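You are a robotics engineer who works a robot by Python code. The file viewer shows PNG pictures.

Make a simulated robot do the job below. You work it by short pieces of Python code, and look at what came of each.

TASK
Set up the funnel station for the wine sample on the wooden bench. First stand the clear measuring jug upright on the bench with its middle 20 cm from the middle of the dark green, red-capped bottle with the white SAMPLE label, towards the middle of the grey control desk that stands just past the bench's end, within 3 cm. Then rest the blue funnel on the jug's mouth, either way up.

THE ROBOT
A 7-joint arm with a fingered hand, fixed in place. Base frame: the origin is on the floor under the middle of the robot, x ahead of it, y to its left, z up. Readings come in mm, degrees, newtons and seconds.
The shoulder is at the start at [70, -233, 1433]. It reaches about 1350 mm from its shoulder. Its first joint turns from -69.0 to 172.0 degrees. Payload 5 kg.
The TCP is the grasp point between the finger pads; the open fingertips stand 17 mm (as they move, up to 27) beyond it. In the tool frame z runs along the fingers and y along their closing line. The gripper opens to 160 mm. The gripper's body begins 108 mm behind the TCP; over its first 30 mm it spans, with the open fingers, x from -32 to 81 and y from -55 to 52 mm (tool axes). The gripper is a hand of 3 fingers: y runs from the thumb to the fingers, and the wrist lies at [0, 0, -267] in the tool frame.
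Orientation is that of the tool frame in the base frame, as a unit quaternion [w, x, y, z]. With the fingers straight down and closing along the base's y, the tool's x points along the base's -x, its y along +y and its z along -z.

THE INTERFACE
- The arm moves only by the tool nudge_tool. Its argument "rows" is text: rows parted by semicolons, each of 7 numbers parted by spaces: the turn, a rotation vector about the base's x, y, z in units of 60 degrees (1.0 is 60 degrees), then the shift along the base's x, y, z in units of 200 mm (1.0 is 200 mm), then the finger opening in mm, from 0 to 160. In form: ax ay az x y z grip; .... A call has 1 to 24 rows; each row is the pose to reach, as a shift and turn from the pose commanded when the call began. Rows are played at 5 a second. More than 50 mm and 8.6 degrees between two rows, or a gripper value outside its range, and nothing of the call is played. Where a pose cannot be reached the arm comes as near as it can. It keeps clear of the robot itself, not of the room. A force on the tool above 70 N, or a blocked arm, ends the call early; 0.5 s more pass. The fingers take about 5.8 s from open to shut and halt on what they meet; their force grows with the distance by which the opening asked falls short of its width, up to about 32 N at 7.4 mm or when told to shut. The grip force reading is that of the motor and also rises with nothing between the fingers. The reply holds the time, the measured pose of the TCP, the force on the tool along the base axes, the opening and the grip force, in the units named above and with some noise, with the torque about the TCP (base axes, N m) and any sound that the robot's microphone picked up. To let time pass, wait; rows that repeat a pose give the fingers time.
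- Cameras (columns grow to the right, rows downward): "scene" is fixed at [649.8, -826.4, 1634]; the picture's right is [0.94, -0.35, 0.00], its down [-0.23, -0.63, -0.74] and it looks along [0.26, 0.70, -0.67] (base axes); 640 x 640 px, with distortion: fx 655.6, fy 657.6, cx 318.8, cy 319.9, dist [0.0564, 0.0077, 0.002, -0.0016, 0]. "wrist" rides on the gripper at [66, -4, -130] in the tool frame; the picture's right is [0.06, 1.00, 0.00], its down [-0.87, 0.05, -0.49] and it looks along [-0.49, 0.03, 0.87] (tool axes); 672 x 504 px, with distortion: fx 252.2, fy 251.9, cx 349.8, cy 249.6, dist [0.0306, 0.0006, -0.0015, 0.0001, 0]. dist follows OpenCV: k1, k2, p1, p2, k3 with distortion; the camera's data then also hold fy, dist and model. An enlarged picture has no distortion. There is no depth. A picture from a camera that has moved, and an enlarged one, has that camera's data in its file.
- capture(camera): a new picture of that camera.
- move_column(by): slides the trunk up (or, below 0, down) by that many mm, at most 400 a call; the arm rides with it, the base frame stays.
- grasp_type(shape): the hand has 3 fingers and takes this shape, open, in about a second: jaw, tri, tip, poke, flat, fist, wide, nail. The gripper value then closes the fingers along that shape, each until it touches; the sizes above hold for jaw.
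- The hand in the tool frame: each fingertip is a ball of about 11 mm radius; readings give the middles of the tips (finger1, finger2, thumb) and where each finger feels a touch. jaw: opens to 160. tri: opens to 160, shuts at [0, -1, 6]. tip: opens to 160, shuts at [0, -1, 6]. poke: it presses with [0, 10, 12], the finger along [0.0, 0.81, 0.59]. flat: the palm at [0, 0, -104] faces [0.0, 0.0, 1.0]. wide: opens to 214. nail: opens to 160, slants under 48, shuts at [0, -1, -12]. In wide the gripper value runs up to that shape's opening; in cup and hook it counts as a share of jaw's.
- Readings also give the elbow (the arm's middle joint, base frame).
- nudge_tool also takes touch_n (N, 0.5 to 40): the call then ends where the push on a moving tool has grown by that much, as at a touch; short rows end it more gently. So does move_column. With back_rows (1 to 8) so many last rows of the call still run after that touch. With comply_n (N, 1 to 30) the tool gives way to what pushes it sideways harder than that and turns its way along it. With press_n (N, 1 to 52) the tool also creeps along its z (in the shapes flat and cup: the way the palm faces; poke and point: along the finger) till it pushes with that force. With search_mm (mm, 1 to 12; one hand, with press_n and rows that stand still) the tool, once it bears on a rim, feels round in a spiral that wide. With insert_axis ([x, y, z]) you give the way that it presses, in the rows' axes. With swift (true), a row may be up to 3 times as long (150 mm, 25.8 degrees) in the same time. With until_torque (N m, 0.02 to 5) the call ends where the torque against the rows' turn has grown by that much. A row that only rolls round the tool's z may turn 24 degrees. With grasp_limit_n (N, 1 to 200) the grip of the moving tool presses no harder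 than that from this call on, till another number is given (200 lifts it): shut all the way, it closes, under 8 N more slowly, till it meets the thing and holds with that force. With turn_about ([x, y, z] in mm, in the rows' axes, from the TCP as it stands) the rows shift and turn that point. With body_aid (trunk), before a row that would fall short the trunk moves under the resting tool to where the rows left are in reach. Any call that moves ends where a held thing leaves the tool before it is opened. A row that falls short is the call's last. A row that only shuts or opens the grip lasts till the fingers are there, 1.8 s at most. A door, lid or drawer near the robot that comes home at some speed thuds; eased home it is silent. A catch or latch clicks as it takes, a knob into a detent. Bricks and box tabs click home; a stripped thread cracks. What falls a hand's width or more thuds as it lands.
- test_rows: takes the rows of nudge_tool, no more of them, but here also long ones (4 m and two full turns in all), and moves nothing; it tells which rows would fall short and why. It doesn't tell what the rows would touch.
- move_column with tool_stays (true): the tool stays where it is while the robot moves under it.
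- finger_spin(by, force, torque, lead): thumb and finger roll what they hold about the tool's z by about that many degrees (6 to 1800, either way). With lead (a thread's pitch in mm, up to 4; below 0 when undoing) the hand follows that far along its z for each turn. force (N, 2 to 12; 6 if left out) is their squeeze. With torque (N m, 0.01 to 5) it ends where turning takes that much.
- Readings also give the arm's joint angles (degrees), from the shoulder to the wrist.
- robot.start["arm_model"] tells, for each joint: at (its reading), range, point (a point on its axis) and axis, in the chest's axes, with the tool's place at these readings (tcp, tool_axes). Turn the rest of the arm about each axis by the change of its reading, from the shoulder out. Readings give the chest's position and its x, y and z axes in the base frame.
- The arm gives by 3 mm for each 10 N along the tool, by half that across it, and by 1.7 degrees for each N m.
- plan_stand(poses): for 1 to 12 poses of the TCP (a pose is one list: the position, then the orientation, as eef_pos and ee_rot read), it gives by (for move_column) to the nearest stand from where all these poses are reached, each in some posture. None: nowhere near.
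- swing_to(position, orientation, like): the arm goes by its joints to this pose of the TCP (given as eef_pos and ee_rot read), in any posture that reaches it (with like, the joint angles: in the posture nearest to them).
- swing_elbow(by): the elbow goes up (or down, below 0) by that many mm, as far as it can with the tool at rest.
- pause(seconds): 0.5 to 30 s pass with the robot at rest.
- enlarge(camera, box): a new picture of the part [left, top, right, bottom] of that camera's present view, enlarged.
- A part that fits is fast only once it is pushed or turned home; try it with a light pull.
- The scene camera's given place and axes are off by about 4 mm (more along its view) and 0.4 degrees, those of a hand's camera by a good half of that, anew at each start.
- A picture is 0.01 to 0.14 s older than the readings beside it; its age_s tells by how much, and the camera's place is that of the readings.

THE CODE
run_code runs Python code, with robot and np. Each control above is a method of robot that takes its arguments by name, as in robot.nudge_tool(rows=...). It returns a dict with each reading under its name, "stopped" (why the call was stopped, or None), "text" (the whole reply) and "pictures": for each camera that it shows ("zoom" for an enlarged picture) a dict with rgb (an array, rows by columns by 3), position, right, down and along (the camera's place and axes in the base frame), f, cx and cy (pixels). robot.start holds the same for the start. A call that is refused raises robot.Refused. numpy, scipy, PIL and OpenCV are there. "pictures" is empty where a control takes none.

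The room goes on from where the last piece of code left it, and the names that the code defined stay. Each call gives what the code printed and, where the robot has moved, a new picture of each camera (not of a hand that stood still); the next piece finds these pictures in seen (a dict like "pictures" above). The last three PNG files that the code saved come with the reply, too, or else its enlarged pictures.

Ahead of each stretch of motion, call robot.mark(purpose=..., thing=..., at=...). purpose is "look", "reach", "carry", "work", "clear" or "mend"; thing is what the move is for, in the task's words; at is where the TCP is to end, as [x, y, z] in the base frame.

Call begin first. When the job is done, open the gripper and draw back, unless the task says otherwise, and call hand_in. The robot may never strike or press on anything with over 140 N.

Request:
begin()

```text
The code runs in /workdir/runs/start0.
time_s: 0.0
eef_pos: [640.2, -270.4, 1299.2]
ee_rot: [0.0, 0.0, 1.0, 0.0]
contact_force: [-0.3, -0.2, -0.7]
torque: [-0.02, 0.02, 0.01]
opening: 160.0
finger_force: 0.1
shape: jaw
fingertips: [[14.6, 89.9, 8.1], [-15.3, 89.8, 7.3], [-0.1, -92.1, 5.2]]
joint angles: [-31.4, 143.1, 38.4, 121.5, -59.3, 32.1, 72.6]
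elbow: [337.2, -549.9, 1811.1]
trunk travel left (down, up): [-823.0, 117.0]
chest position: [6.6, -6.1, 1432.4]
chest axes: [[1.0, 0.0, -0.0036], [0.0, 1.0, 0.0041], [0.0036, -0.0041, 1.0]]
at 0 s; pictures: scene, wrist
```

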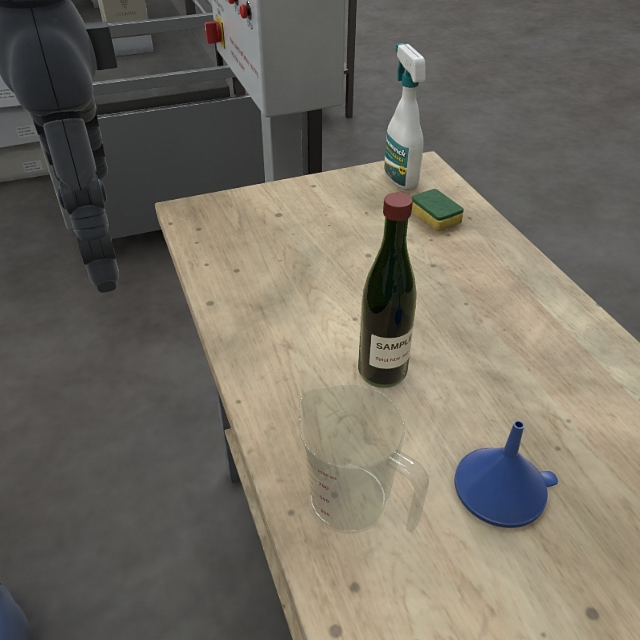

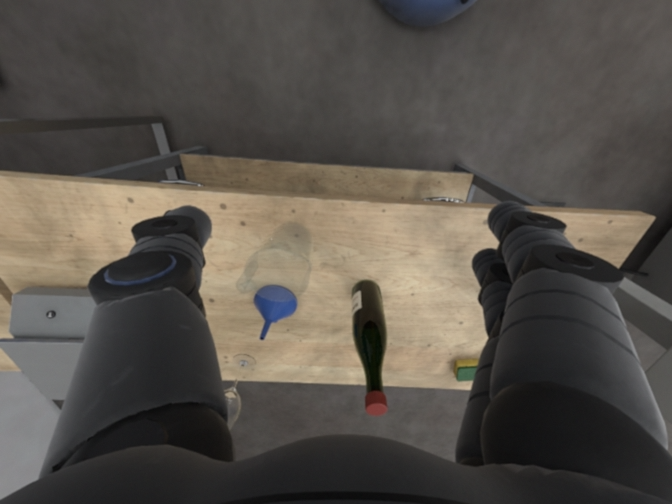

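```python
import json
s=robot.start
print(s.keys())
for k,v in s.items():
    if k not in('pictures','text'): print(k,v)
for c,p in s['pictures'].items():
    print(c,{k:v for k,v in p.items() if k!='rgb'})
z1=robot.enlarge(camera='scene',box=[280,360,460,540])
z2=robot.enlarge(camera='scene',box=[430,400,580,550])
z3=robot.enlarge(camera='scene',box=[80,0,400,320])
print({k:v for k,v in z1['pictures']['zoom'].items() if k!='rgb'})
```

```text
dict_keys(['stopped', 'text', 'time_s', 'eef_pos', 'ee_rot', 'contact_force', 'torque', 'opening', 'finger_force', 'shape', 'fingertips', 'joint angles', 'elbow', 'trunk travel left (down, up)', 'chest position', 'chest axes', 'pictures', 'arm_model'])
stopped None
time_s 0.0
eef_pos [640.2, -270.4, 1299.2]
ee_rot [0.0, 0.0, 1.0, 0.0]
contact_force [-0.3, -0.2, -0.7]
torque [-0.02, 0.02, 0.01]
opening 160.0
finger_force 0.1
shape jaw
fingertips [[14.6, 89.9, 8.1], [-15.3, 89.8, 7.3], [-0.1, -92.1, 5.2]]
joint angles [-31.4, 143.1, 38.4, 121.5, -59.3, 32.1, 72.6]
elbow [337.2, -549.9, 1811.1]
trunk travel left (down, up) [-823.0, 117.0]
chest position [6.6, -6.1, 1432.4]
chest axes [[1.0, 0.0, -0.0036], [0.0, 1.0, 0.0041], [0.0036, -0.0041, 1.0]]
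arm_model {'at': [-31.42, 143.14, 38.41, 121.46, -59.28, 32.14, 72.57], 'range': [[-66.0, 170.0], [-23.0, 147.0], [-147.0, 147.0], [2.0, 144.0], [-84.0, 84.0], [-115.0, 115.0], [-172.0, 172.0]], 'point': [[64.9, -139.5, 1.3], [64.9, -227.4, 1.7], [134.8, -328.0, 117.4], [330.3, -544.0, 384.0], [581.2, -241.5, 219.9], [629.5, -257.2, 140.5], [629.9, -257.6, 85.5]], 'axis': [[0.0, -1.0, 0.0041], [-0.8552, 0.0021, 0.5183], [0.4147, -0.5971, 0.6867], [-0.2876, 0.6299, 0.7215], [0.8043, -0.2501, 0.539], [0.3001, 0.9539, -0.0052], [0.0064, -0.0075, -1.0]], 'slides': [False, False, False, False, False, False, False], 'tcp': [631.2, -259.2, -126.2], 'tool_axes': [[-1.0, 0.0006, -0.0064], [0.0006, 1.0, -0.0075], [0.0064, -0.0075, -1.0]]}
scene {'position': array([ 649.8, -826.4, 1634. ]), 'right': array([ 0.9368, -0.3499,  0.    ]), 'down': array([-0.2339, -0.6262, -0.7438]), 'along': array([ 0.2603,  0.6967, -0.6684]), 'f': 655.6, 'cx': 318.8, 'cy': 319.9, 'fy': 657.6, 'dist': array([ 0.0564,  0.0077,  0.002 , -0.0016,  0.    ]), 'model': 'radial', 'age_s': 0.043}
wrist {'position': array([ 575.3, -273.9, 1428.1]), 'right': array([-0.0613,  0.9981,  0.0014]), 'down': array([0.8696, 0.0527, 0.491 ]), 'along': array([ 0.49  ,  0.0313, -0.8712]), 'f': 252.2, 'cx': 349.8, 'cy': 249.6, 'fy': 251.9, 'dist': array([ 0.0306,  0.0006, -0.0015,  0.0001,  0.    ]), 'model': 'radial', 'age_s': 0.035}
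{'position': array([ 649.8, -826.4, 1634. ]), 'right': array([ 0.9368, -0.3499,  0.    ]), 'down': array([-0.2339, -0.6262, -0.7438]), 'along': array([ 0.2603,  0.6967, -0.6684]), 'f': 2334.8, 'cx': 138.0, 'cy': -138.5, 'age_s': 0.043}
at 0 s; pictures: 002_zoom.png, 003_zoom.png, 004_zoom.png
```

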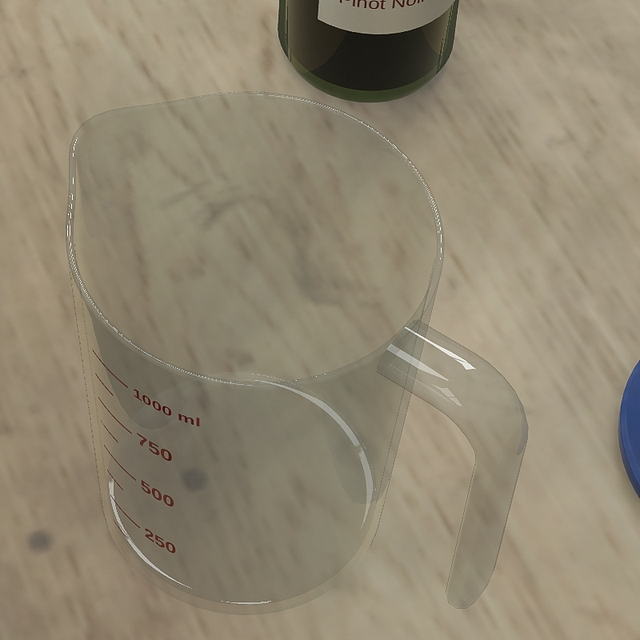

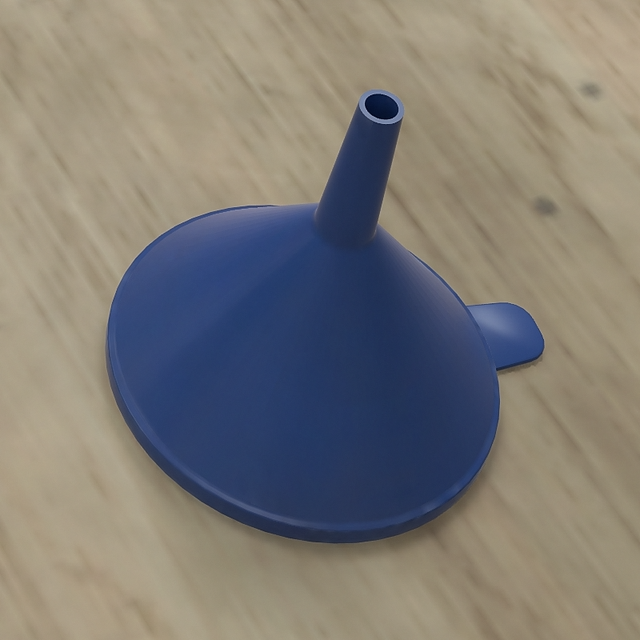

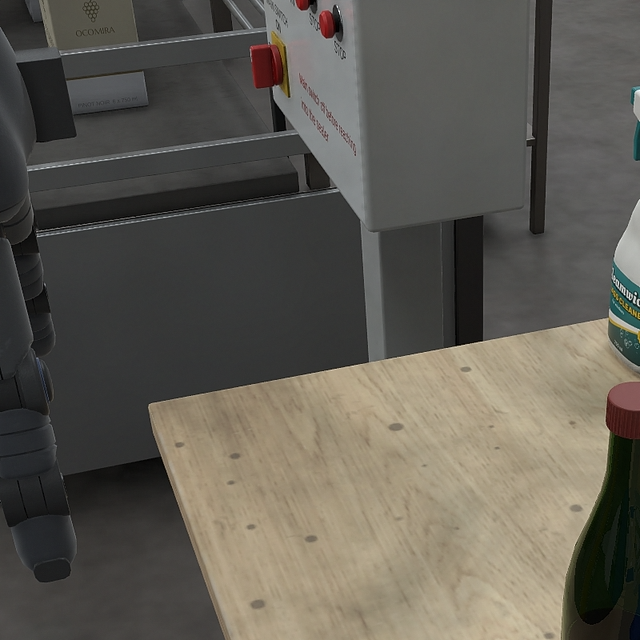

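```python
Z={'jug':z1['pictures']['zoom'],'funnel':z2['pictures']['zoom'],'desk':z3['pictures']['zoom']}
Z['w1']=robot.enlarge(camera='wrist',box=[200,200,440,420])['pictures']['zoom']
Z['w2']=robot.enlarge(camera='wrist',box=[520,180,672,440])['pictures']['zoom']
Z['w3']=robot.enlarge(camera='wrist',box=[0,200,260,480])['pictures']['zoom']
for k in ['w1','w2','w3']: print(Z[k]['rgb'].shape,{a:v for a,v in Z[k].items() if a!='rgb'})
```

```text
(506, 672, 3) {'position': array([ 575.3, -273.9, 1428.1]), 'right': array([-0.0613,  0.9981,  0.0014]), 'down': array([0.8696, 0.0527, 0.491 ]), 'along': array([ 0.49  ,  0.0313, -0.8712]), 'f': 584.3, 'cx': 403.5, 'cy': 114.6, 'age_s': 0.035}
(506, 672, 3) {'position': array([ 575.3, -273.9, 1428.1]), 'right': array([-0.0613,  0.9981,  0.0014]), 'down': array([0.8696, 0.0527, 0.491 ]), 'along': array([ 0.49  ,  0.0313, -0.8712]), 'f': 502.0, 'cx': 8.7, 'cy': 135.8, 'age_s': 0.035}
(506, 672, 3) {'position': array([ 575.3, -273.9, 1428.1]), 'right': array([-0.0613,  0.9981,  0.0014]), 'down': array([0.8696, 0.0527, 0.491 ]), 'along': array([ 0.49  ,  0.0313, -0.8712]), 'f': 464.4, 'cx': 613.4, 'cy': 90.8, 'age_s': 0.035}
at 0 s; pictures: 005_zoom.png, 006_zoom.png, 007_zoom.png
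```

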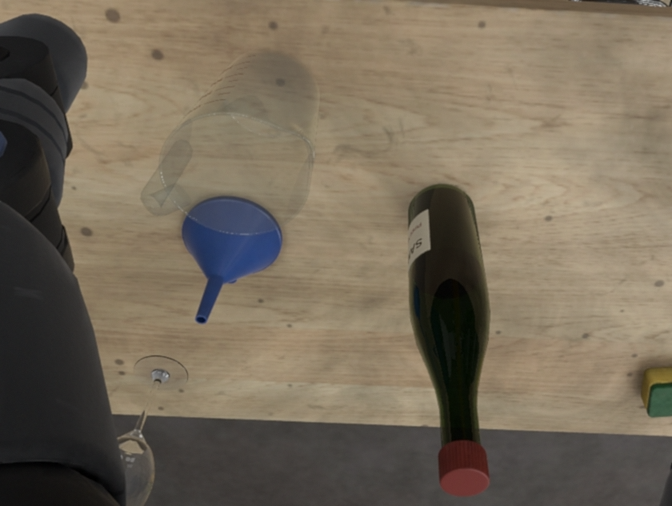

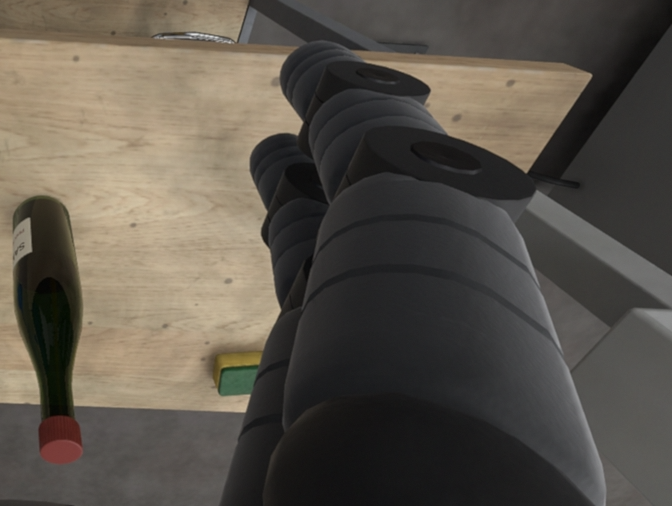

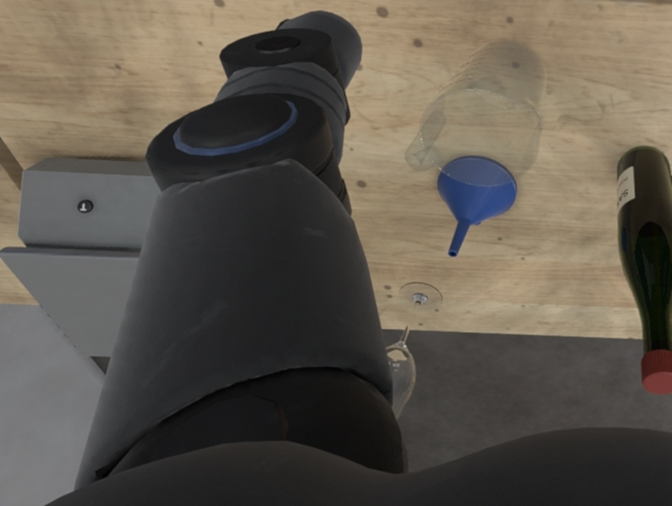

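```python
import cv2
from PIL import Image, ImageDraw
from scipy.optimize import least_squares
from scipy.spatial.transform import Rotation as Rot
S0=s['pictures']['scene'];W0=s['pictures']['wrist']
def axes(p): return np.array([p['right'],p['down'],p['along']],float)
def ray(p,u,v):
    K=np.array([[p['f'],0,p['cx']],[0,p.get('fy',p['f']),p['cy']],[0,0,1]],float)
    d=np.array(p.get('dist',np.zeros(5)),float)
    x=cv2.undistortPoints(np.array([[[u,v]]],float),K,d)[0,0]
    r=axes(p).T@np.array([x[0],x[1],1]); return np.array(p['position'],float),r/np.linalg.norm(r)
def proj(p,P):
    P=np.atleast_2d(np.array(P,float))
    K=np.array([[p['f'],0,p['cx']],[0,p.get('fy',p['f']),p['cy']],[0,0,1]],float)
    d=np.array(p.get('dist',np.zeros(5)),float)
    Q=(P-p['position'])@axes(p).T
    return cv2.projectPoints(Q,np.zeros(3),np.zeros(3),K,d)[0][:,0]
def onz(p,u,v,z):
    o,r=ray(p,u,v); return o+r*(z-o[2])/r[2]
def tri(*obs):
    A=np.zeros((3,3));b=np.zeros(3);R=[]
    for p,u,v in obs:
        o,r=ray(p,u,v);M=np.eye(3)-np.outer(r,r);A+=M;b+=M@o;R.append((o,M))
    X=np.linalg.solve(A,b);return X.round(1),[round(float(np.linalg.norm(M@(X-o))),1) for o,M in R]
np.set_printoptions(suppress=True,precision=3)
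print('corner',tri((Z['desk'],150,404),(Z['w2'],591,74)))
print('knot in jug',tri((Z['jug'],194,479),(Z['w1'],281,82)))
print('knot',tri((Z['jug'],40,541),(Z['w1'],273,25)))
print('funnel tip',tri((Z['funnel'],381,106),(Z['w1'],201,320)))
print('cap',tri((S0,398.5,200),(Z['w1'],464,481)))
print('knot',tri((S0,354,587),(Z['w1'],157,54)))
print('knot',tri((S0,335,630),(Z['w1'],112,15)))
print('knot',tri((S0,592,613),(Z['w1'],86,232)))
print('desk corner',tri((Z['desk'],370,230),(Z['w2'],634,309)))
Z['bot']=robot.enlarge(camera='scene',box=[290,185,500,395])['pictures']['zoom']
Z['desk2']=robot.enlarge(camera='scene',box=[190,0,370,180])['pictures']['zoom']
Z['w4']=robot.enlarge(camera='wrist',box=[220,215,340,345])['pictures']['zoom']
```

```text
corner (array([745.8, 378.4, 912.7]), [2.6, 2.6])
knot in jug (array([ 840. , -380.9,  898.8]), [2.6, 2.6])
knot (array([ 779.4, -385.9,  899.3]), [2.7, 2.7])
funnel tip (array([1044.3, -444.5, 1025.4]), [1.1, 1.1])
cap (array([ 985.7, -206.9, 1203.9]), [0.4, 0.4])
knot (array([ 816.9, -501. ,  898.6]), [2.5, 2.5])
knot (array([ 779. , -537.6,  898.8]), [2.5, 2.5])
knot (array([1052.7, -617.3,  897.4]), [1.2, 1.2])
desk corner (array([1040.4,  568.5,  969.5]), [2.1, 2.1])
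at 0 s; pictures: 008_zoom.png, 009_zoom.png, 010_zoom.png
```

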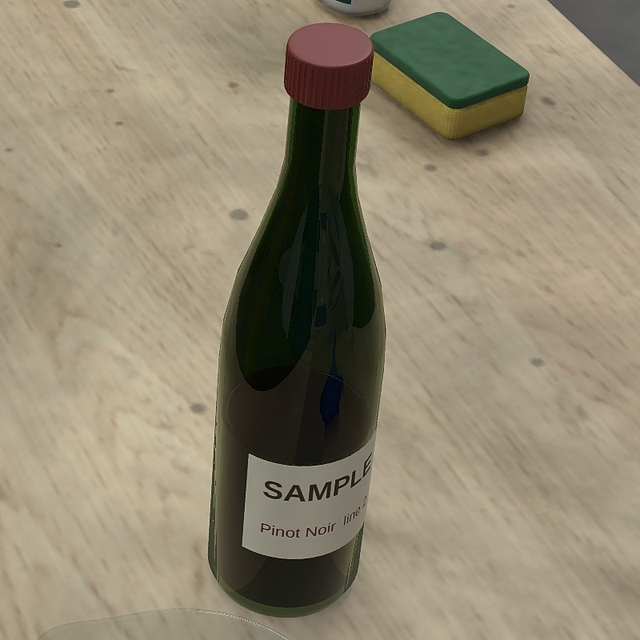

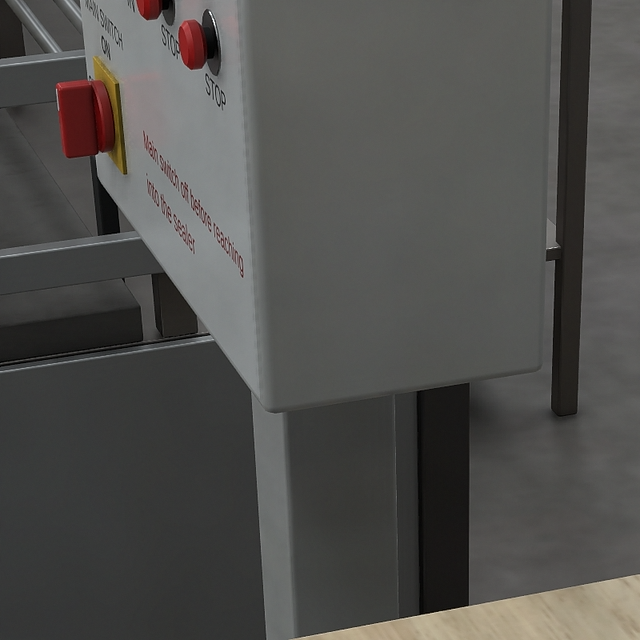

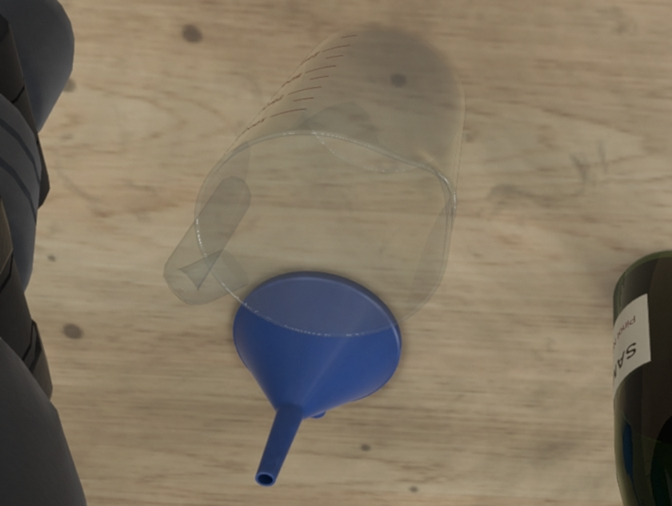

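```python
def circ(c,r,z,n=720):
    t=np.linspace(0,2*np.pi,n);return np.c_[c[0]+r*np.cos(t),c[1]+r*np.sin(t),np.full(n,z)]
def fitc(obs,x0,z=None):
    def f(x):
        zz=x[3] if z is None else z
        out=[]
        for p,pts in obs:
            for u,v in pts:
                P=onz(p,u,v,zz); out.append(np.hypot(P[0]-x[0],P[1]-x[1])-x[2])
        return out
    r=least_squares(f,x0);return r.x.round(1),np.round(r.fun,1)
jr=[(250,92),(300,99),(350,116),(400,152),(430,195),(441,240),(432,290),(405,328),(350,366),(300,381),(250,384),(200,378),(150,356),(100,313),(75,270)]
jw=[(196,215),(205,180),(235,150),(270,136),(310,132),(205,260),(240,302),(300,331),(350,335),(400,322),(435,290)]
print('rim',fitc([(Z['jug'],jr),(Z['w4'],jw)],[870,-400,55,1050]))
for zz in (1030,1040,1050,1060):print(zz,fitc([(Z['jug'],jr)],[870,-400,55],zz)[0],fitc([(Z['w4'],jw)],[870,-400,55],zz)[0])
jb=[(105,510),(120,555),(160,593),(200,609),(245,615),(300,603),(345,574),(372,540)]
print('base',fitc([(Z['jug'],jb)],[870,-400,50],900))
print('base w',fitc([(Z['w4'],[(335,36),(375,24),(420,35),(450,62),(464,95)])],[870,-400,50],900))
fb=[(115,395),(150,455),(200,500),(260,532),(330,543),(400,533),(460,497)]
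print('funnel',fitc([(Z['funnel'],fb)],[1040,-440,60],900))
ft=[(110,320),(130,266),(180,224),(250,206),(470,310),(495,365),(499,400)]
for zz in (905,908,910,912):print('funnel t',zz,fitc([(Z['funnel'],ft)],[1040,-440,60],zz))
print('funnel w',fitc([(Z['w4'],[(240,305),(265,280),(310,271),(360,285),(392,315)])],[1040,-440,60],900))
print('bottle',fitc([(Z['bot'],[(209,568),(222,595),(250,612),(285,618),(320,612),(345,594),(355,578)])],[985,-205,38],900))
print('bottle w',fitc([(Z['w1'],[(409,205),(420,190),(440,184),(460,188),(473,203)])],[985,-205,38],900))
for zz in (950,970,990):
  print('desk',zz,[onz(Z['desk2'],u,v,zz).round(0) for u,v in [(270,412),(541,371),(98,180)]])
print('bench',[onz(S0,u,v,900).round(0) for u,v in [(155,203),(435,152),(639,342),(305,639)]])
print('sponge',onz(S0,438,222,900),'spray',onz(S0,402,182,900),'glass',onz(Z['w1'],161,372,902))
print('spout',tri((Z['jug'],84,122),(Z['w4'],450,183)))
print('handle end',tri((Z['jug'],463,597),(Z['w4'],237,187)))
print('tab',onz(Z['funnel'],540,335,902))
```

```text
rim (array([ 853.9, -391.5,   59.2, 1045.6]), array([-0.4, -1.4, -1.4, -1.7, -1.6, -1.2, -0.7, -0.7,  0. ,  0.6,  1. ,
        2.1,  1.9,  1.7,  2.1, -1.1, -1.2, -2. , -2.5, -2.4,  0.3,  1.2,
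        2. ,  1.9,  2.3,  1.4]))
1030 [ 857.4 -380.3   61. ] [ 867.6 -395.9   61.6]
1040 [ 854.  -387.6   60. ] [ 860.3 -392.9   60. ]
1050 [ 850.6 -395.    59. ] [ 852.9 -389.8   58.5]
1060 [ 847.1 -402.4   57.9] [ 845.6 -386.7   56.9]
base (array([ 851. , -392.8,   50.1]), array([-0.8,  0.6,  0.6, -0. , -0.1, -0.6, -0.5,  0.8]))
base w (array([ 854.3, -389.2,   47.3]), array([-0.1,  0.2,  0.1, -0.4,  0.2]))
funnel (array([1042.2, -447. ,   57. ]), array([ 0.1, -0.2, -0.2,  0.6, -0.2, -0.3,  0.1]))
funnel t 905 (array([1043.5, -445.7,   57.9]), array([-0. ,  0.1, -0. , -0.2,  0.3,  0. , -0.2]))
funnel t 908 (array([1041.9, -447.3,   57.7]), array([-0. ,  0.1, -0. , -0.2,  0.3,  0. , -0.2]))
funnel t 910 (array([1040.8, -448.3,   57.5]), array([-0. ,  0.1, -0. , -0.2,  0.3,  0. , -0.2]))
funnel t 912 (array([1039.7, -449.3,   57.4]), array([-0. ,  0.1, -0. , -0.2,  0.3,  0. , -0.2]))
funnel w (array([1045.7, -445.2,   56.7]), array([-0.1,  0.1, -0.1, -0.1,  0. ]))
bottle (array([ 986.8, -203.6,   37.2]), array([-0.5,  0.5,  0.2, -0.2, -0.2, -0.4,  0.5]))
bottle w (array([ 995.3, -204.5,   37.5]), array([-0.1,  0.3, -0.3,  0.1,  0. ]))
desk 950 [array([1050.,  600.,  950.]), array([1242.,  596.,  950.]), array([1045., 1051.,  950.])]
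desk 970 [array([1038.,  558.,  970.]), array([1225.,  554.,  970.]), array([1033.,  996.,  970.])]
desk 990 [array([1026.,  516.,  990.]), array([1208.,  513.,  990.]), array([1022.,  941.,  990.])]
bench [array([744., 397., 900.]), array([1393.,  390.,  900.]), array([1397., -289.,  900.]), array([ 743., -536.,  900.])]
sponge [1261.892  129.308  900.   ] spray [1262.561  295.299  900.   ] glass [1296.469 -562.619  902.   ]
spout (array([ 817.1, -330. , 1047.8]), [1.6, 1.6])
handle end (array([ 899.8, -474.1,  931.9]), [3.4, 3.4])
tab [1118.279 -461.812  902.   ]
at 0 s; pictures: none, as the robot has not moved
```

```python
Z['rim']=robot.enlarge(camera='scene',box=[295,372,410,487])['pictures']['zoom']
Z['fun2']=robot.enlarge(camera='scene',box=[450,418,562,530])['pictures']['zoom']
Z['w5']=robot.enlarge(camera='wrist',box=[590,240,672,400])['pictures']['zoom']
```

```text
at 0 s; pictures: 011_zoom.png, 012_zoom.png, 013_zoom.png
```

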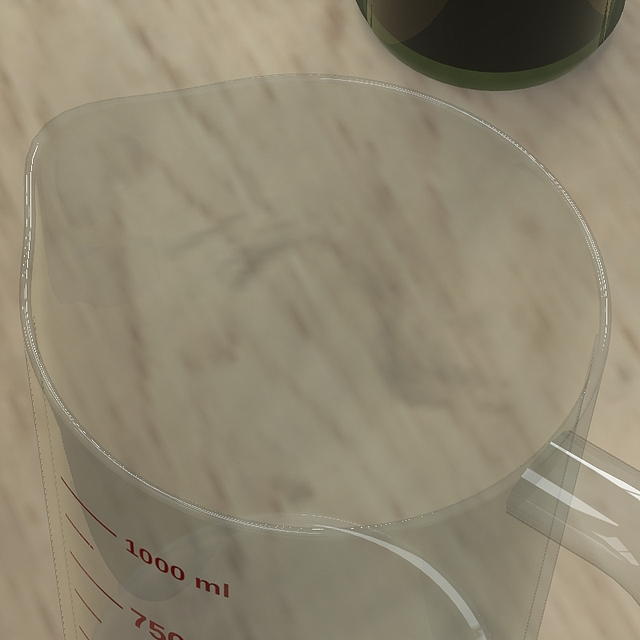

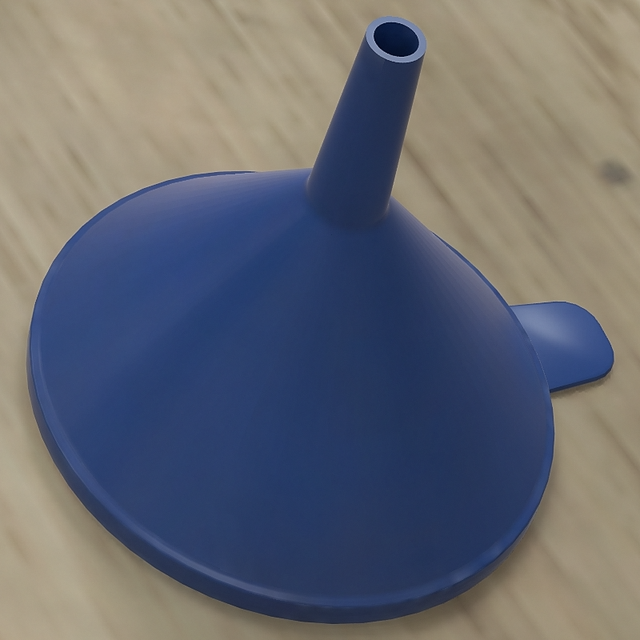

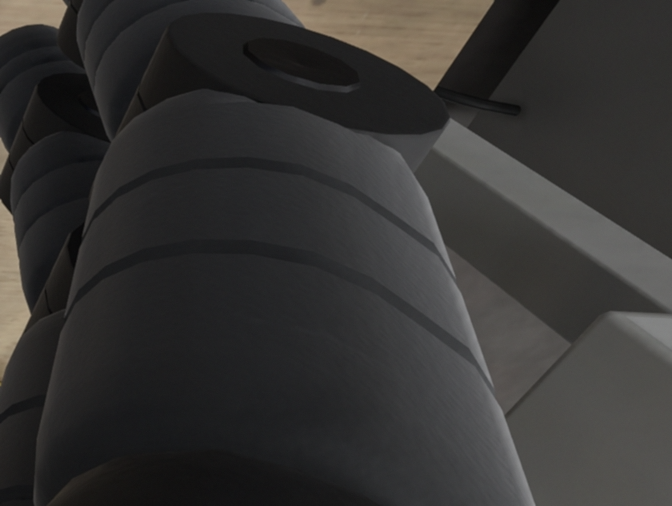

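```python
outer=[(320,74),(400,86),(470,113),(540,162),(590,231),(608,300),(21,300),(33,365),(75,442),(150,497),(250,531),(310,535)]
inner=[(320,80),(400,93),(470,121),(535,168),(583,235),(599,300),(31,300),(42,362),(82,433),(155,489),(250,522),(310,526),(450,505),(560,426)]
for zz in (1040,1045,1050):
    print(zz,'outer',fitc([(Z['rim'],outer)],[850,-390,59],zz),'inner',fitc([(Z['rim'],inner)],[850,-390,59],zz))
print('funnel bottom',fitc([(Z['fun2'],[(30,400),(60,470),(120,542),(200,592),(280,617),(350,623),(420,610),(480,580),(530,520),(550,470)])],[1040,-440,57],900))
print('tip',fitc([(Z['fun2'],[(366,35),(393,16),(426,42),(400,63)])],[1040,-440,6],1025))
for zz in (955,960,965,970,975):print('neck',zz,fitc([(Z['fun2'],[(306,192),(320,216),(350,228),(378,222),(389,205)])],[1040,-440,6],zz)[0])
# post edges: vertical lines from two views
def vline(a,b):
    A=[];B=[]
    for p,u,v in (a,b):
        o,r=ray(p,u,v);n=np.array([-r[1],r[0]]);A.append(n);B.append(n@o[:2])
    return np.linalg.solve(A,B).round(0)
print('post near-left corner',vline((Z['desk2'],292,520),(Z['w5'],520,232)))
print('post far-left',vline((Z['desk2'],260,520),(Z['w5'],560,188)))
print('post near-right',vline((Z['desk2'],397,520),(Z['w5'],510,296)))
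print('corner',tri((Z['desk2'],270,412),(Z['w5'],610,313)))
```

```text
1040 outer (array([ 853.5, -388. ,   61. ]), array([-0.1,  0.1,  0.1,  0.2,  0. , -0.1, -0.5, -0.4,  0.9,  0.5,  0. ,
       -0.7])) inner (array([ 853.6, -387.9,   58.9]), array([ 0. , -0. , -0. ,  0.1,  0.2, -0. , -0.5, -0.2,  0.6,  0.5,  0.1,
       -0.7, -0.2,  0. ]))
1045 outer (array([ 851.8, -391.7,   60.4]), array([-0.1,  0.1,  0.1,  0.2,  0. , -0.1, -0.5, -0.4,  0.9,  0.5,  0. ,
       -0.7])) inner (array([ 851.9, -391.6,   58.5]), array([ 0. , -0. , -0. ,  0.1,  0.2, -0. , -0.5, -0.2,  0.6,  0.5,  0.1,
       -0.7, -0.2,  0. ]))
1050 outer (array([ 850.1, -395.4,   59.9]), array([-0.1,  0.1,  0.1,  0.2,  0. , -0.1, -0.5, -0.4,  0.9,  0.5,  0. ,
       -0.7])) inner (array([ 850.2, -395.2,   58. ]), array([ 0. , -0. , -0. ,  0.1,  0.2, -0. , -0.5, -0.2,  0.6,  0.5,  0.1,
       -0.7, -0.2,  0. ]))
funnel bottom (array([1043.1, -445.6,   58.3]), array([-0. , -0.3,  0.3,  0.2,  0. ,  0.1, -0.2, -0.2, -0.4,  0.5]))
tip (array([1043.3, -445.3,    6.1]), array([-0.1,  0.1, -0.1,  0.1]))
neck 955 [ -86141.7 -145851.2  169550.3]
neck 960 [1051.  -438.     8.9]
neck 965 [1048.  -440.9    8.9]
neck 970 [1045.  -443.8    8.8]
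neck 975 [1042.  -446.6    8.7]
post near-left corner [1079.  662.]
post far-left [1099.  823.]
post near-right [1188.  746.]
corner (array([1042.7,  573.4,  965.9]), [3.0, 3.0])
at 0 s; pictures: none, as the robot has not moved
```

```python
def Rq(q): return Rot.from_quat([q[1],q[2],q[3],q[0]])
def totool(P,st): return Rq(st['ee_rot']).inv().apply(np.array(P)-np.array(st['eef_pos']))
def ontoolx(p,u,v,x,st):
    o,r=ray(p,u,v);o=totool(o,st);r=Rq(st['ee_rot']).inv().apply(r);return (o+r*(x-o[0])/r[0]).round(0)
print('thumb discs',ontoolx(Z['w3'],277,45,12,s),ontoolx(Z['w3'],237,125,14,s))
print('thumb inner edge',[ontoolx(Z['w3'],u,v,0,s) for u,v in [(361,45),(345,85),(350,110),(342,170),(351,215),(378,300),(390,375)]])
print('finger discs',ontoolx(Z['w2'],376,76,27,s),ontoolx(Z['w2'],445,157,29,s))
print('finger inner edge',[ontoolx(Z['w2'],u,v,15,s) for u,v in [(281,80),(300,115),(299,135),(318,175),(325,205),(305,290),(285,400)]])
print('tab',onz(Z['fun2'],603,332,902),onz(Z['fun2'],513,306,902),onz(Z['fun2'],550,388,902))
# desk: box corners, square to the bench
dz=967
c=[onz(Z['desk2'],u,v,dz) for u,v in [(268,414),(543,373),(97,180)]]
desk=(c[1]+c[2])/2;bottle=np.array([988.,-204.5])
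d=desk[:2]-bottle;d/=np.linalg.norm(d);target=bottle+200*d
print(c,desk,target,proj(S0,[[*target,900],[*target,1045]]))

from scipy.interpolate import CubicSpline, PchipInterpolator
cmd={'p':np.array([640.,-270.,1299.5]),'yaw':0.,'g':160.}
def ease(n,a=0.3):
    t=np.linspace(0,1,2001);v=np.minimum(1,np.minimum(t,1-t)/a);v=np.sin(v*np.pi/2)
    c=np.cumsum(v);c/=c[-1];return np.interp(np.arange(1,n+1)/n,t,c)
def bez(ctrl,m=600):
    from math import comb
    ctrl=np.array(ctrl,float);k=len(ctrl)-1;t=np.linspace(0,1,m)[:,None]
    return sum(comb(k,i)*t**i*(1-t)**(k-i)*ctrl[i] for i in range(k+1))
def resample(curve,n,a=0.3):
    L=np.r_[0,np.cumsum(np.linalg.norm(np.diff(curve,axis=0),axis=1))];u=ease(n,a)
    return np.c_[[np.interp(u*L[-1],L,curve[:,i]) for i in range(3)]].T,u
def mkrows(P,yaws,gs):
    P=np.atleast_2d(P);yaws=np.broadcast_to(yaws,len(P));gs=np.broadcast_to(gs,len(P))
    return '; '.join('0 0 %.5f %.5f %.5f %.5f %.1f'%((y-cmd['yaw'])/60,*((p-cmd['p'])/200),g) for p,y,g in zip(P,yaws,gs))
def show(r):
    print({k:r.get(k) for k in ['stopped','time_s','eef_pos','ee_rot','contact_force','torque','opening','finger_force','fingertips']})
def go(P,yaws,gs,**kw):
    P=np.atleast_2d(np.array(P,float));yaws=np.broadcast_to(yaws,len(P));gs=np.broadcast_to(gs,len(P))
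    r=robot.nudge_tool(rows=mkrows(P,yaws,gs),**kw)
    cmd.update(p=P[-1].copy() if not r['stopped'] else np.array(r['eef_pos'],float),yaw=float(yaws[-1]),g=float(gs[-1]))
    print(r['text']);return r
pre=np.array([852.5,-391,1100.])
P1,u1=resample(bez([cmd['p'],[760,-338,1270],[852.5,-391,1200],pre]),13)
Y1=-50*np.minimum(1,u1/0.95)
print(np.linalg.norm(np.diff(P1,axis=0),axis=1).max(),np.abs(np.diff(Y1)).max())
print(robot.test_rows(rows=mkrows(P1,Y1,160))['text'])
print(robot.test_rows(rows=mkrows([pre,[852,-391,1035],[800,-200,1080],[900,-20,1080],[1016,-7,1035],[1016,-7,1120],[830,-200,1120],[1043,-445,1000],[1043,-445,1200],[830,-200,1200],[1016,-7,1150]],[-50,-50,-50,-50,-50,-50,-25,0,0,-25,-50],160))['text'])
```

```text
thumb discs [ 12. -86. -20.] [ 14. -69. -58.]
thumb inner edge [array([  0., -80.,   8.]), array([  0., -72., -18.]), array([  0., -65., -30.]), array([  0., -56., -53.]), array([  0., -48., -65.]), array([  0., -36., -83.]), array([  0., -29., -94.])]
finger discs [ 27.  80. -26.] [ 29.  65. -65.]
finger inner edge [array([15., 75., -1.]), array([ 15.,  69., -23.]), array([ 15.,  63., -33.]), array([ 15.,  59., -49.]), array([ 15.,  55., -59.]), array([ 15.,  41., -79.]), array([ 15.,  30., -95.])]
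tab [1119.293 -458.392  902.   ] [1104.069 -445.095  902.   ] [1098.994 -466.892  902.   ]
[array([1037.779,  561.932,  967.   ]), array([1227.792,  557.215,  967.   ]), array([1034.494, 1004.656,  967.   ])] [1131.143  780.936  967.   ] [1016.75    -6.577] [[351.028 289.649]
 [353.978 219.955]]
33.46919752108655 5.177403836215131
every row is in reach
fingertips at the last pose, as now bent (base frame): [[911.0, -320.0, 1094.0], [930.0, -343.0, 1094.0], [781.0, -449.0, 1096.0]]
would fall short: row 3, 4, 5, 6, 7, 8, 9, 10, 11 (row 3: joint 1, 2 at its end (1 is at the shoulder); short by 40.0 mm and 0.0 degrees; another posture of the arm reaches the last pose; with body_aid the robot looks for a place from which the rows are in reach)
fingertips at the last pose, as now bent (base frame): [[1074.0, 64.0, 1144.0], [1094.0, 41.0, 1144.0], [945.0, -65.0, 1146.0]]
at 0 s; pictures: scene, wrist
```

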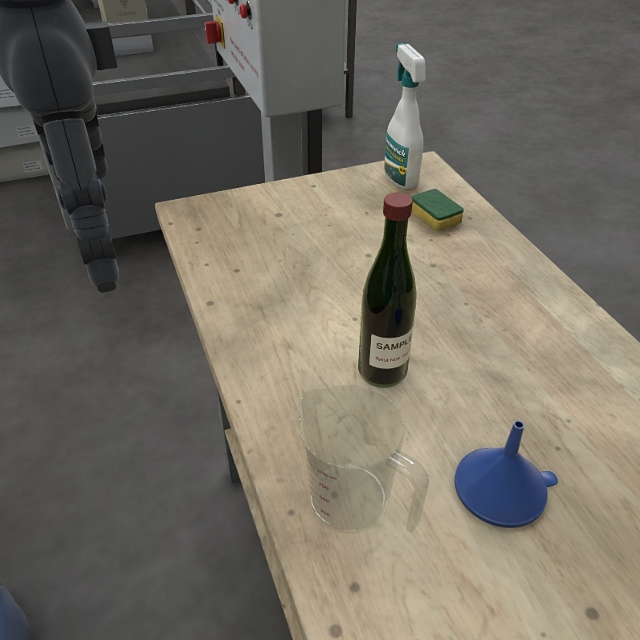

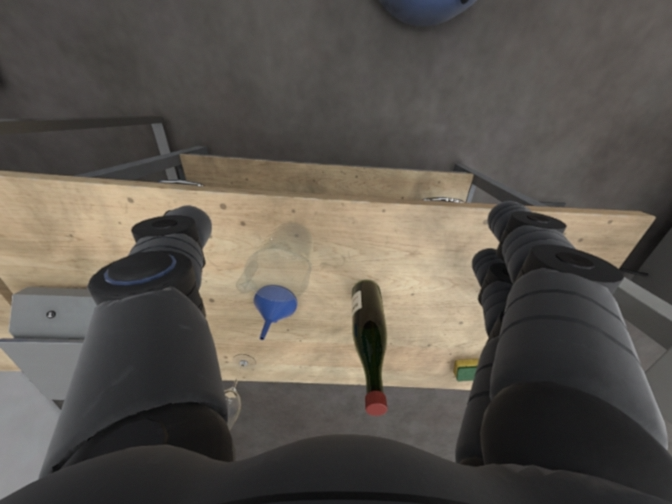

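```python
def T(P,Y):
    t=robot.test_rows(rows=mkrows(P,Y,160))['text'].split('\n')[0];return t
for y0,y1,y2 in [(-50,-50,-50),(-50,-25,0),(-40,-10,10),(-40,0,30),(-40,0,60),(-60,-60,-60)]:
    print(y0,y1,y2,T([pre,[852,-391,1035],[850,-385,1075],[800,-200,1080],[900,-20,1080],[1016,-7,1070],[1016,-7,1035],[1016,-7,1120]],[y0,y0,y0,y1,y2,y2,y2,y2]))
def quat(yaw):
    q=(Rot.from_euler('z',yaw,degrees=True)*Rq([0,0,1,0])).as_quat();return [q[3],q[0],q[1],q[2]]
print(robot.plan_stand(poses=[[852,-391,1035,*quat(-50)],[800,-200,1080,*quat(-25)],[1016,-7,1035,*quat(0)],[1043,-445,1000,*quat(0)],[1016,-7,1200,*quat(0)]])['text'])
```

```text
-50 -50 -50 would fall short: row 4, 5, 6, 7, 8 (row 4: joint 1, 2 at its end (1 is at the shoulder); short by 34.0 mm and 0.0 degrees; another posture of the arm reaches the last pose; with body_aid the robot looks for a place from which the rows are in reach)
-50 -25 0 would fall short: row 4, 5, 6, 7, 8 (row 4: joint 1, 2 at its end (1 is at the shoulder); short by 34.0 mm and 4.0 degrees; another posture of the arm reaches the last pose; with body_aid the robot looks for a place from which the rows are in reach)
-40 -10 10 would fall short: row 4, 5, 6, 7, 8 (row 4: joint 1, 2 at its end (1 is at the shoulder); short by 34.0 mm and 5.0 degrees; another posture of the arm reaches the last pose; with body_aid the robot looks for a place from which the rows are in reach)
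-40 0 30 would fall short: row 4, 5, 6, 7, 8 (row 4: joint 1, 2 at its end (1 is at the shoulder); short by 36.0 mm and 7.0 degrees; another posture of the arm reaches the last pose; with body_aid the robot looks for a place from which the rows are in reach)
-40 0 60 would fall short: row 4, 5, 6, 7, 8 (row 4: joint 1, 2 at its end (1 is at the shoulder); short by 36.0 mm and 7.0 degrees; another posture of the arm reaches the last pose; with body_aid the robot looks for a place from which the rows are in reach)
-60 -60 -60 would fall short: row 4, 5, 6, 7, 8 (row 4: joint 1, 2 at its end (1 is at the shoulder); short by 34.0 mm and 0.0 degrees; another posture of the arm reaches the last pose; with body_aid the robot looks for a place from which the rows are in reach)
by: 0.0
at 0 s; pictures: scene, wrist
```

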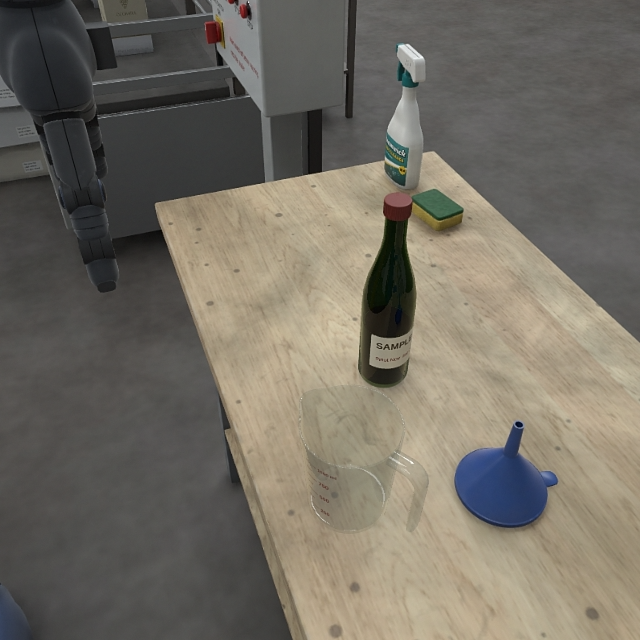

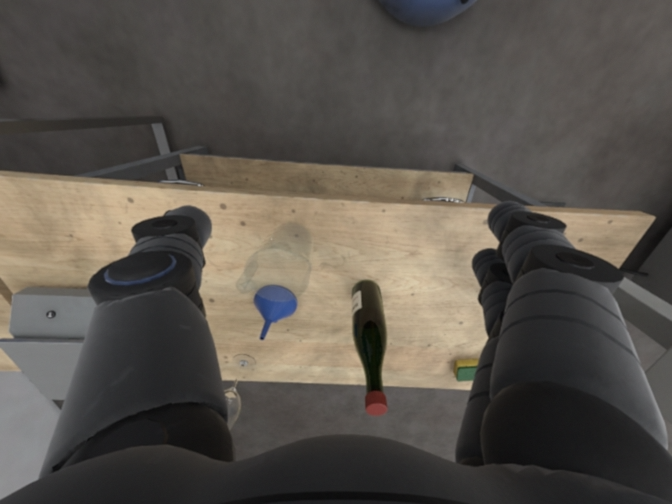

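```python
am=s['arm_model'];q0=np.array(am['at']);lim=np.array(am['range']);PT=np.array(am['point']);AX=np.array(am['axis']);AX=AX/np.linalg.norm(AX,axis=1)[:,None]
CP=np.array(s['chest position']);CA=np.array(s['chest axes']).T
def rodr(a,t):
    K=np.array([[0,-a[2],a[1]],[a[2],0,-a[0]],[-a[1],a[0],0]]);return np.eye(3)+np.sin(t)*K+(1-np.cos(t))*K@K
def fk(q,dz=0):
    R=np.eye(3);t=np.zeros(3);pts=[]
    for i in range(7):
        pts.append(R@PT[i]+t)
        Ri=rodr(AX[i],np.radians(q[i]-q0[i]));t=t+R@(PT[i]-Ri@PT[i]);R=R@Ri
    c=CP+[0,0,dz]
    return CA@(R@np.array(am['tcp'])+t)+c,CA@R@np.array(am['tool_axes']).T,np.array(pts)@CA.T+c
def Ryaw(y): return (Rot.from_euler('z',y,degrees=True)*Rq([0,0,1,0])).as_matrix()
def ik(p,R,seed,dz=0,w=0.003):
    def f(q):
        a,b,_=fk(q,dz);return np.r_[a-p,300*Rot.from_matrix(b@R.T).as_rotvec(),w*(q-seed)]
    r=least_squares(f,np.clip(seed,lim[:,0]+.01,lim[:,1]-.01),bounds=(lim[:,0],lim[:,1]),max_nfev=60);return r.x,np.linalg.norm(r.fun[:6])
print(fk(q0)[0],fk(q0)[2].round(0))
rng=np.random.default_rng(0)
for p,y in [([640,-270,1299],0),([852,-391,1035],-50),([800,-200,1080],-25),([1016,-7,1035],0),([1043,-445,1000],0)]:
    sol=[]
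    for k in range(40):
        q,e=ik(np.array(p,float),Ryaw(y),rng.uniform(lim[:,0],lim[:,1]))
        if e<1 and all(np.abs(q-x).max()>12 for x in sol): sol.append(q)
    print(p,y)
    for q in sorted(sol,key=lambda q:q[0]): print('   ',q.round(0),fk(q)[2][3].round(0))
```

```text
[ 637.346 -264.783 1302.865] [[  72. -146. 1433.]
 [  72. -234. 1433.]
 [ 142. -335. 1548.]
 [ 338. -552. 1813.]
 [ 589. -249. 1649.]
 [ 637. -264. 1570.]
 [ 637. -264. 1515.]]
[640, -270, 1299] 0
    [-51. 132.  67. 119. -84.  26.  68.] [ 395. -626. 1675.]
    [-36. 139.  46. 121. -67.  30.  70.] [ 354. -582. 1773.]
    [-29. 146.  33. 121. -54.  33.  73.] [ 330. -534. 1833.]
    [ 129.   48. -113.  119.  -84.   26.   68.] [ 395. -626. 1675.]
    [ 149.   36. -144.  121.  -58.   32.   72.] [ 336. -548. 1818.]
[852, -391, 1035] -50
    [-62. 147.  31.  89. -47.  24. 103.] [ 510. -523. 1634.]
    [  95.   45. -104.   83.  -80.    5.   88.] [ 491. -608. 1462.]
    [ 99. -21. 110.  85.  74.  10. 167.] [ 602.  -61. 1505.]
    [ 103.   44. -117.   85.  -73.   11.   91.] [ 495. -596. 1512.]
    [116. -11. 142.  89.  44.  26. 153.] [ 586. -149. 1646.]
    [ 117.   34. -147.   89.  -50.   23.  101.] [ 509. -531. 1625.]
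[800, -200, 1080] -25
    [ 97.  37. -99.  96. -84.   5.  84.] [ 543. -538. 1482.]
    [ 111.   32. -122.   98.  -67.   14.   89.] [ 538. -507. 1590.]
    [ 119.   27. -137.  100.  -54.   20.   94.] [ 533. -463. 1659.]
[1016, -7, 1035] 0
    [  54.  -12.   -2.   58.  -14. -113.  -65.] [ 536. -111. 1139.]
    [  55.   -9.  -16.   57.   21. -113.  -93.] [ 544. -136. 1143.]
    [  55.  -14.    4.   56.  -29. -114.  -54.] [ 539. -101. 1148.]
    [  94.   -0. -113.   38.  -79.   20.   39.] [ 633. -195. 1455.]
    [  98.   -1. -126.   43.  -70.   31.   47.] [ 630. -192. 1488.]
    [ 105.   -4. -147.   52.  -46.   45.   67.] [ 619. -172. 1548.]
[1043, -445, 1000] 0
    [  57.   11.   -2.   48.   27. -107. -124.] [ 553. -343. 1162.]
    [  58.   12.   -6.   45.   40. -108. -136.] [ 561. -343. 1177.]
    [ 74.  18.  -0.  15. -80. -85. -27.] [ 596. -403. 1320.]
    [ 80.  18. -23.   6. -81. -64. -24.] [ 608. -393. 1372.]
    [ 90.   7. 122.  21.  77.  30. 148.] [ 625. -336. 1411.]
    [  90.   17. -122.   21.  -77.   30.    7.] [ 617. -370. 1412.]
    [  96.   19. -139.   35.  -63.   41.   23.] [ 610. -395. 1458.]
    [ 98.   5. 144.  40.  54.  46. 123.] [ 627. -308. 1481.]
at 0 s; pictures: none, as the robot has not moved
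```

```python
for like in ([105,40,-125,86,-65,15,95],[117,34,-147,89,-50,23,101],[95,45,-104,83,-80,5,88]):
  for pp in ([852.5,-391,1130],):
    qg,e=ik(np.array(pp,float),Ryaw(-50),np.array(like,float))
    print(qg.round(0),round(e,2))
    a=fk(q0)[0];b=np.array(pp)
    for t in np.linspace(0,1,9):
        p,R,pts=fk(q0+(qg-q0)*t);u=np.clip((p-a)@(b-a)/((b-a)@(b-a)),0,1)
        print('  ',round(t,2),p.round(0),R[:,2].round(2),'elbow',pts[3].round(0),'dev',round(np.linalg.norm(p-a-u*(b-a))))
def Rpy(pitch,yaw): return (Rot.from_euler('z',yaw,degrees=True)*Rot.from_euler('y',-pitch,degrees=True)*Rq([0,0,1,0])).as_matrix()
for dz in (-300,-500,-700):
  for pitch in (30,60,85):
    for yaw in (0,30,60):
        q,e=ik(np.array([1016,-7,1020.]),Rpy(pitch,yaw),q0.copy(),dz)
        print(dz,pitch,yaw,q.round(0),round(e,1),fk(q,dz)[2][3].round(0))
```

```text
[ 114.   42. -125.   87.  -73.   19.   92.] 0.0
   0.0 [ 637. -265. 1303.] [ 0. -0. -1.] elbow [ 338. -552. 1813.] dev 0
   0.12 [ 641. -466. 1351.] [ 0.14  0.05 -0.99] elbow [ 192. -653. 1788.] dev 198
   0.25 [ 603. -606. 1320.] [ 0.24  0.16 -0.96] elbow [  86. -731. 1696.] dev 326
   0.38 [ 585. -653. 1225.] [ 0.27  0.32 -0.91] elbow [  51. -779. 1568.] dev 362
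   0.5 [ 613. -610. 1120.] [ 0.24  0.47 -0.85] elbow [  93. -796. 1450.] dev 316
   0.62 [ 670. -511. 1049.] [ 0.13  0.56 -0.82] elbow [ 194. -780. 1380.] dev 231
   0.75 [ 730. -412. 1025.] [ 0.01  0.52 -0.85] elbow [ 319. -736. 1383.] dev 161
   0.88 [ 789. -363. 1047.] [-0.05  0.33 -0.94] elbow [ 427. -669. 1460.] dev 108
   1.0 [ 853. -391. 1130.] [ 0. -0. -1.] elbow [ 481. -585. 1593.] dev 0
[ 123.   35. -144.   89.  -58.   27.   99.] 0.0
   0.0 [ 637. -265. 1303.] [ 0. -0. -1.] elbow [ 338. -552. 1813.] dev 0
   0.12 [ 635. -468. 1343.] [ 0.14  0.09 -0.99] elbow [ 184. -659. 1784.] dev 199
   0.25 [ 596. -596. 1296.] [ 0.23  0.25 -0.94] elbow [  78. -739. 1680.] dev 315
   0.38 [ 587. -616. 1190.] [ 0.27  0.44 -0.86] elbow [  53. -785. 1542.] dev 329
   0.5 [ 625. -540. 1086.] [ 0.22  0.61 -0.77] elbow [ 114. -795. 1424.] dev 265
   0.62 [ 679. -418. 1025.] [ 0.08  0.68 -0.73] elbow [ 232. -769. 1369.] dev 198
   0.75 [ 728. -320. 1005.] [-0.06  0.61 -0.79] elbow [ 363. -714. 1400.] dev 184
   0.88 [ 782. -305. 1028.] [-0.1   0.37 -0.92] elbow [ 458. -636. 1509.] dev 149
   1.0 [ 852. -391. 1130.] [ 0. -0. -1.] elbow [ 481. -541. 1666.] dev 0
[ 104.   45. -107.   85.  -84.   11.   89.] 0.0
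   0.0 [ 637. -265. 1303.] [ 0. -0. -1.] elbow [ 338. -552. 1813.] dev 0
   0.12 [ 648. -461. 1357.] [ 0.15  0.03 -0.99] elbow [ 200. -650. 1790.] dev 195
   0.25 [ 613. -609. 1338.] [ 0.24  0.1  -0.96] elbow [  97. -726. 1704.] dev 330
   0.38 [ 590. -675. 1254.] [ 0.28  0.23 -0.93] elbow [  56. -775. 1585.] dev 382
   0.5 [ 608. -657. 1150.] [ 0.25  0.36 -0.9 ] elbow [  85. -795. 1466.] dev 354
   0.62 [ 662. -578. 1072.] [ 0.17  0.45 -0.88] elbow [ 173. -785. 1386.] dev 272
   0.75 [ 727. -480. 1041.] [ 0.05  0.44 -0.9 ] elbow [ 292. -747. 1367.] dev 178
   0.88 [ 790. -408. 1058.] [-0.02  0.29 -0.96] elbow [ 406. -686. 1418.] dev 97
   1.0 [ 853. -391. 1130.] [ 0. -0. -1.] elbow [ 484. -605. 1526.] dev 0
-300 30 0 [-66. 147.  74.  96. -57.  -7.  61.] 111.6 [ 524. -509. 1323.]
-300 30 30 [-66. 147.  72.  92. -49.   4.  33.] 74.2 [ 524. -509. 1322.]
-300 30 60 [-66. 147.  70.  86. -44.  19.   6.] 68.5 [ 525. -510. 1320.]
-300 60 0 [-66. 147.  67. 105. -42. -36.  58.] 76.1 [ 525. -510. 1319.]
-300 60 30 [-66. 147.  62.  99. -24. -18.  34.] 0.0 [ 525. -511. 1318.]
-300 60 60 [-64. 147.  52.  88.  -3.  17.  16.] 0.0 [ 519. -515. 1327.]
-300 85 0 [-66. 147.  55. 111. -10. -59.  39.] 77.2 [ 526. -513. 1312.]
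-300 85 30 [-66. 147.  45. 104.  19. -34.  19.] 11.3 [ 526. -517. 1306.]
-300 85 60 [-66. 147.  38.  91.  34.   6.  19.] 16.4 [ 525. -520. 1303.]
-500 30 0 [-64. 147.  90.  90. -69.  -4.  56.] 128.1 [ 512. -508. 1151.]
-500 30 30 [-64. 147.  88.  86. -64.   7.  29.] 92.5 [ 513. -508. 1149.]
-500 30 60 [-64. 147.  86.  80. -60.  22.   2.] 88.4 [ 514. -508. 1148.]
-500 60 0 [-66. 147.  88. 100. -60. -31.  55.] 70.4 [ 521. -508. 1131.]
-500 60 30 [-59. 147.  76.  93. -41.  -8.  36.] 0.0 [ 498. -509. 1176.]
-500 60 60 [-56. 147.  61.  83. -16.  27.  20.] 0.0 [ 485. -512. 1194.]
-500 85 0 [-66. 147.  77. 106. -36. -57.  45.] 42.8 [ 524. -509. 1125.]
-500 85 30 [-52. 147.  50. 103.   2. -28.  34.] 0.0 [ 470. -515. 1214.]
-500 85 60 [-59. 143.  51.  89.  19.  13.  24.] 0.0 [ 485. -547. 1151.]
-700 30 0 [-52. 147.  89.  85. -69.   4.  54.] 172.3 [ 461. -508. 1033.]
-700 30 30 [-53. 147.  87.  81. -63.  15.  29.] 140.6 [ 463. -508. 1030.]
-700 30 60 [-53. 147.  84.  76. -58.  30.   5.] 138.4 [ 464. -508. 1028.]
-700 60 0 [-56. 147.  91.  92. -62. -21.  51.] 102.0 [ 480. -508. 1007.]
-700 60 30 [-56. 147.  89.  84. -51.  -0.  30.] 36.0 [ 480. -508. 1007.]
-700 60 60 [-57. 147.  84.  73. -40.  31.  11.] 29.4 [ 484. -508. 1000.]
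-700 85 0 [-65. 147.  95.  99. -48. -49.  40.] 56.4 [ 515. -508.  944.]
-700 85 30 [-44. 147.  61.  95. -14. -15.  40.] 0.0 [ 427. -512. 1069.]
-700 85 60 [-52. 144.  61.  81.   6.  22.  31.] 0.0 [ 458. -534. 1010.]
at 0 s; pictures: none, as the robot has not moved
```

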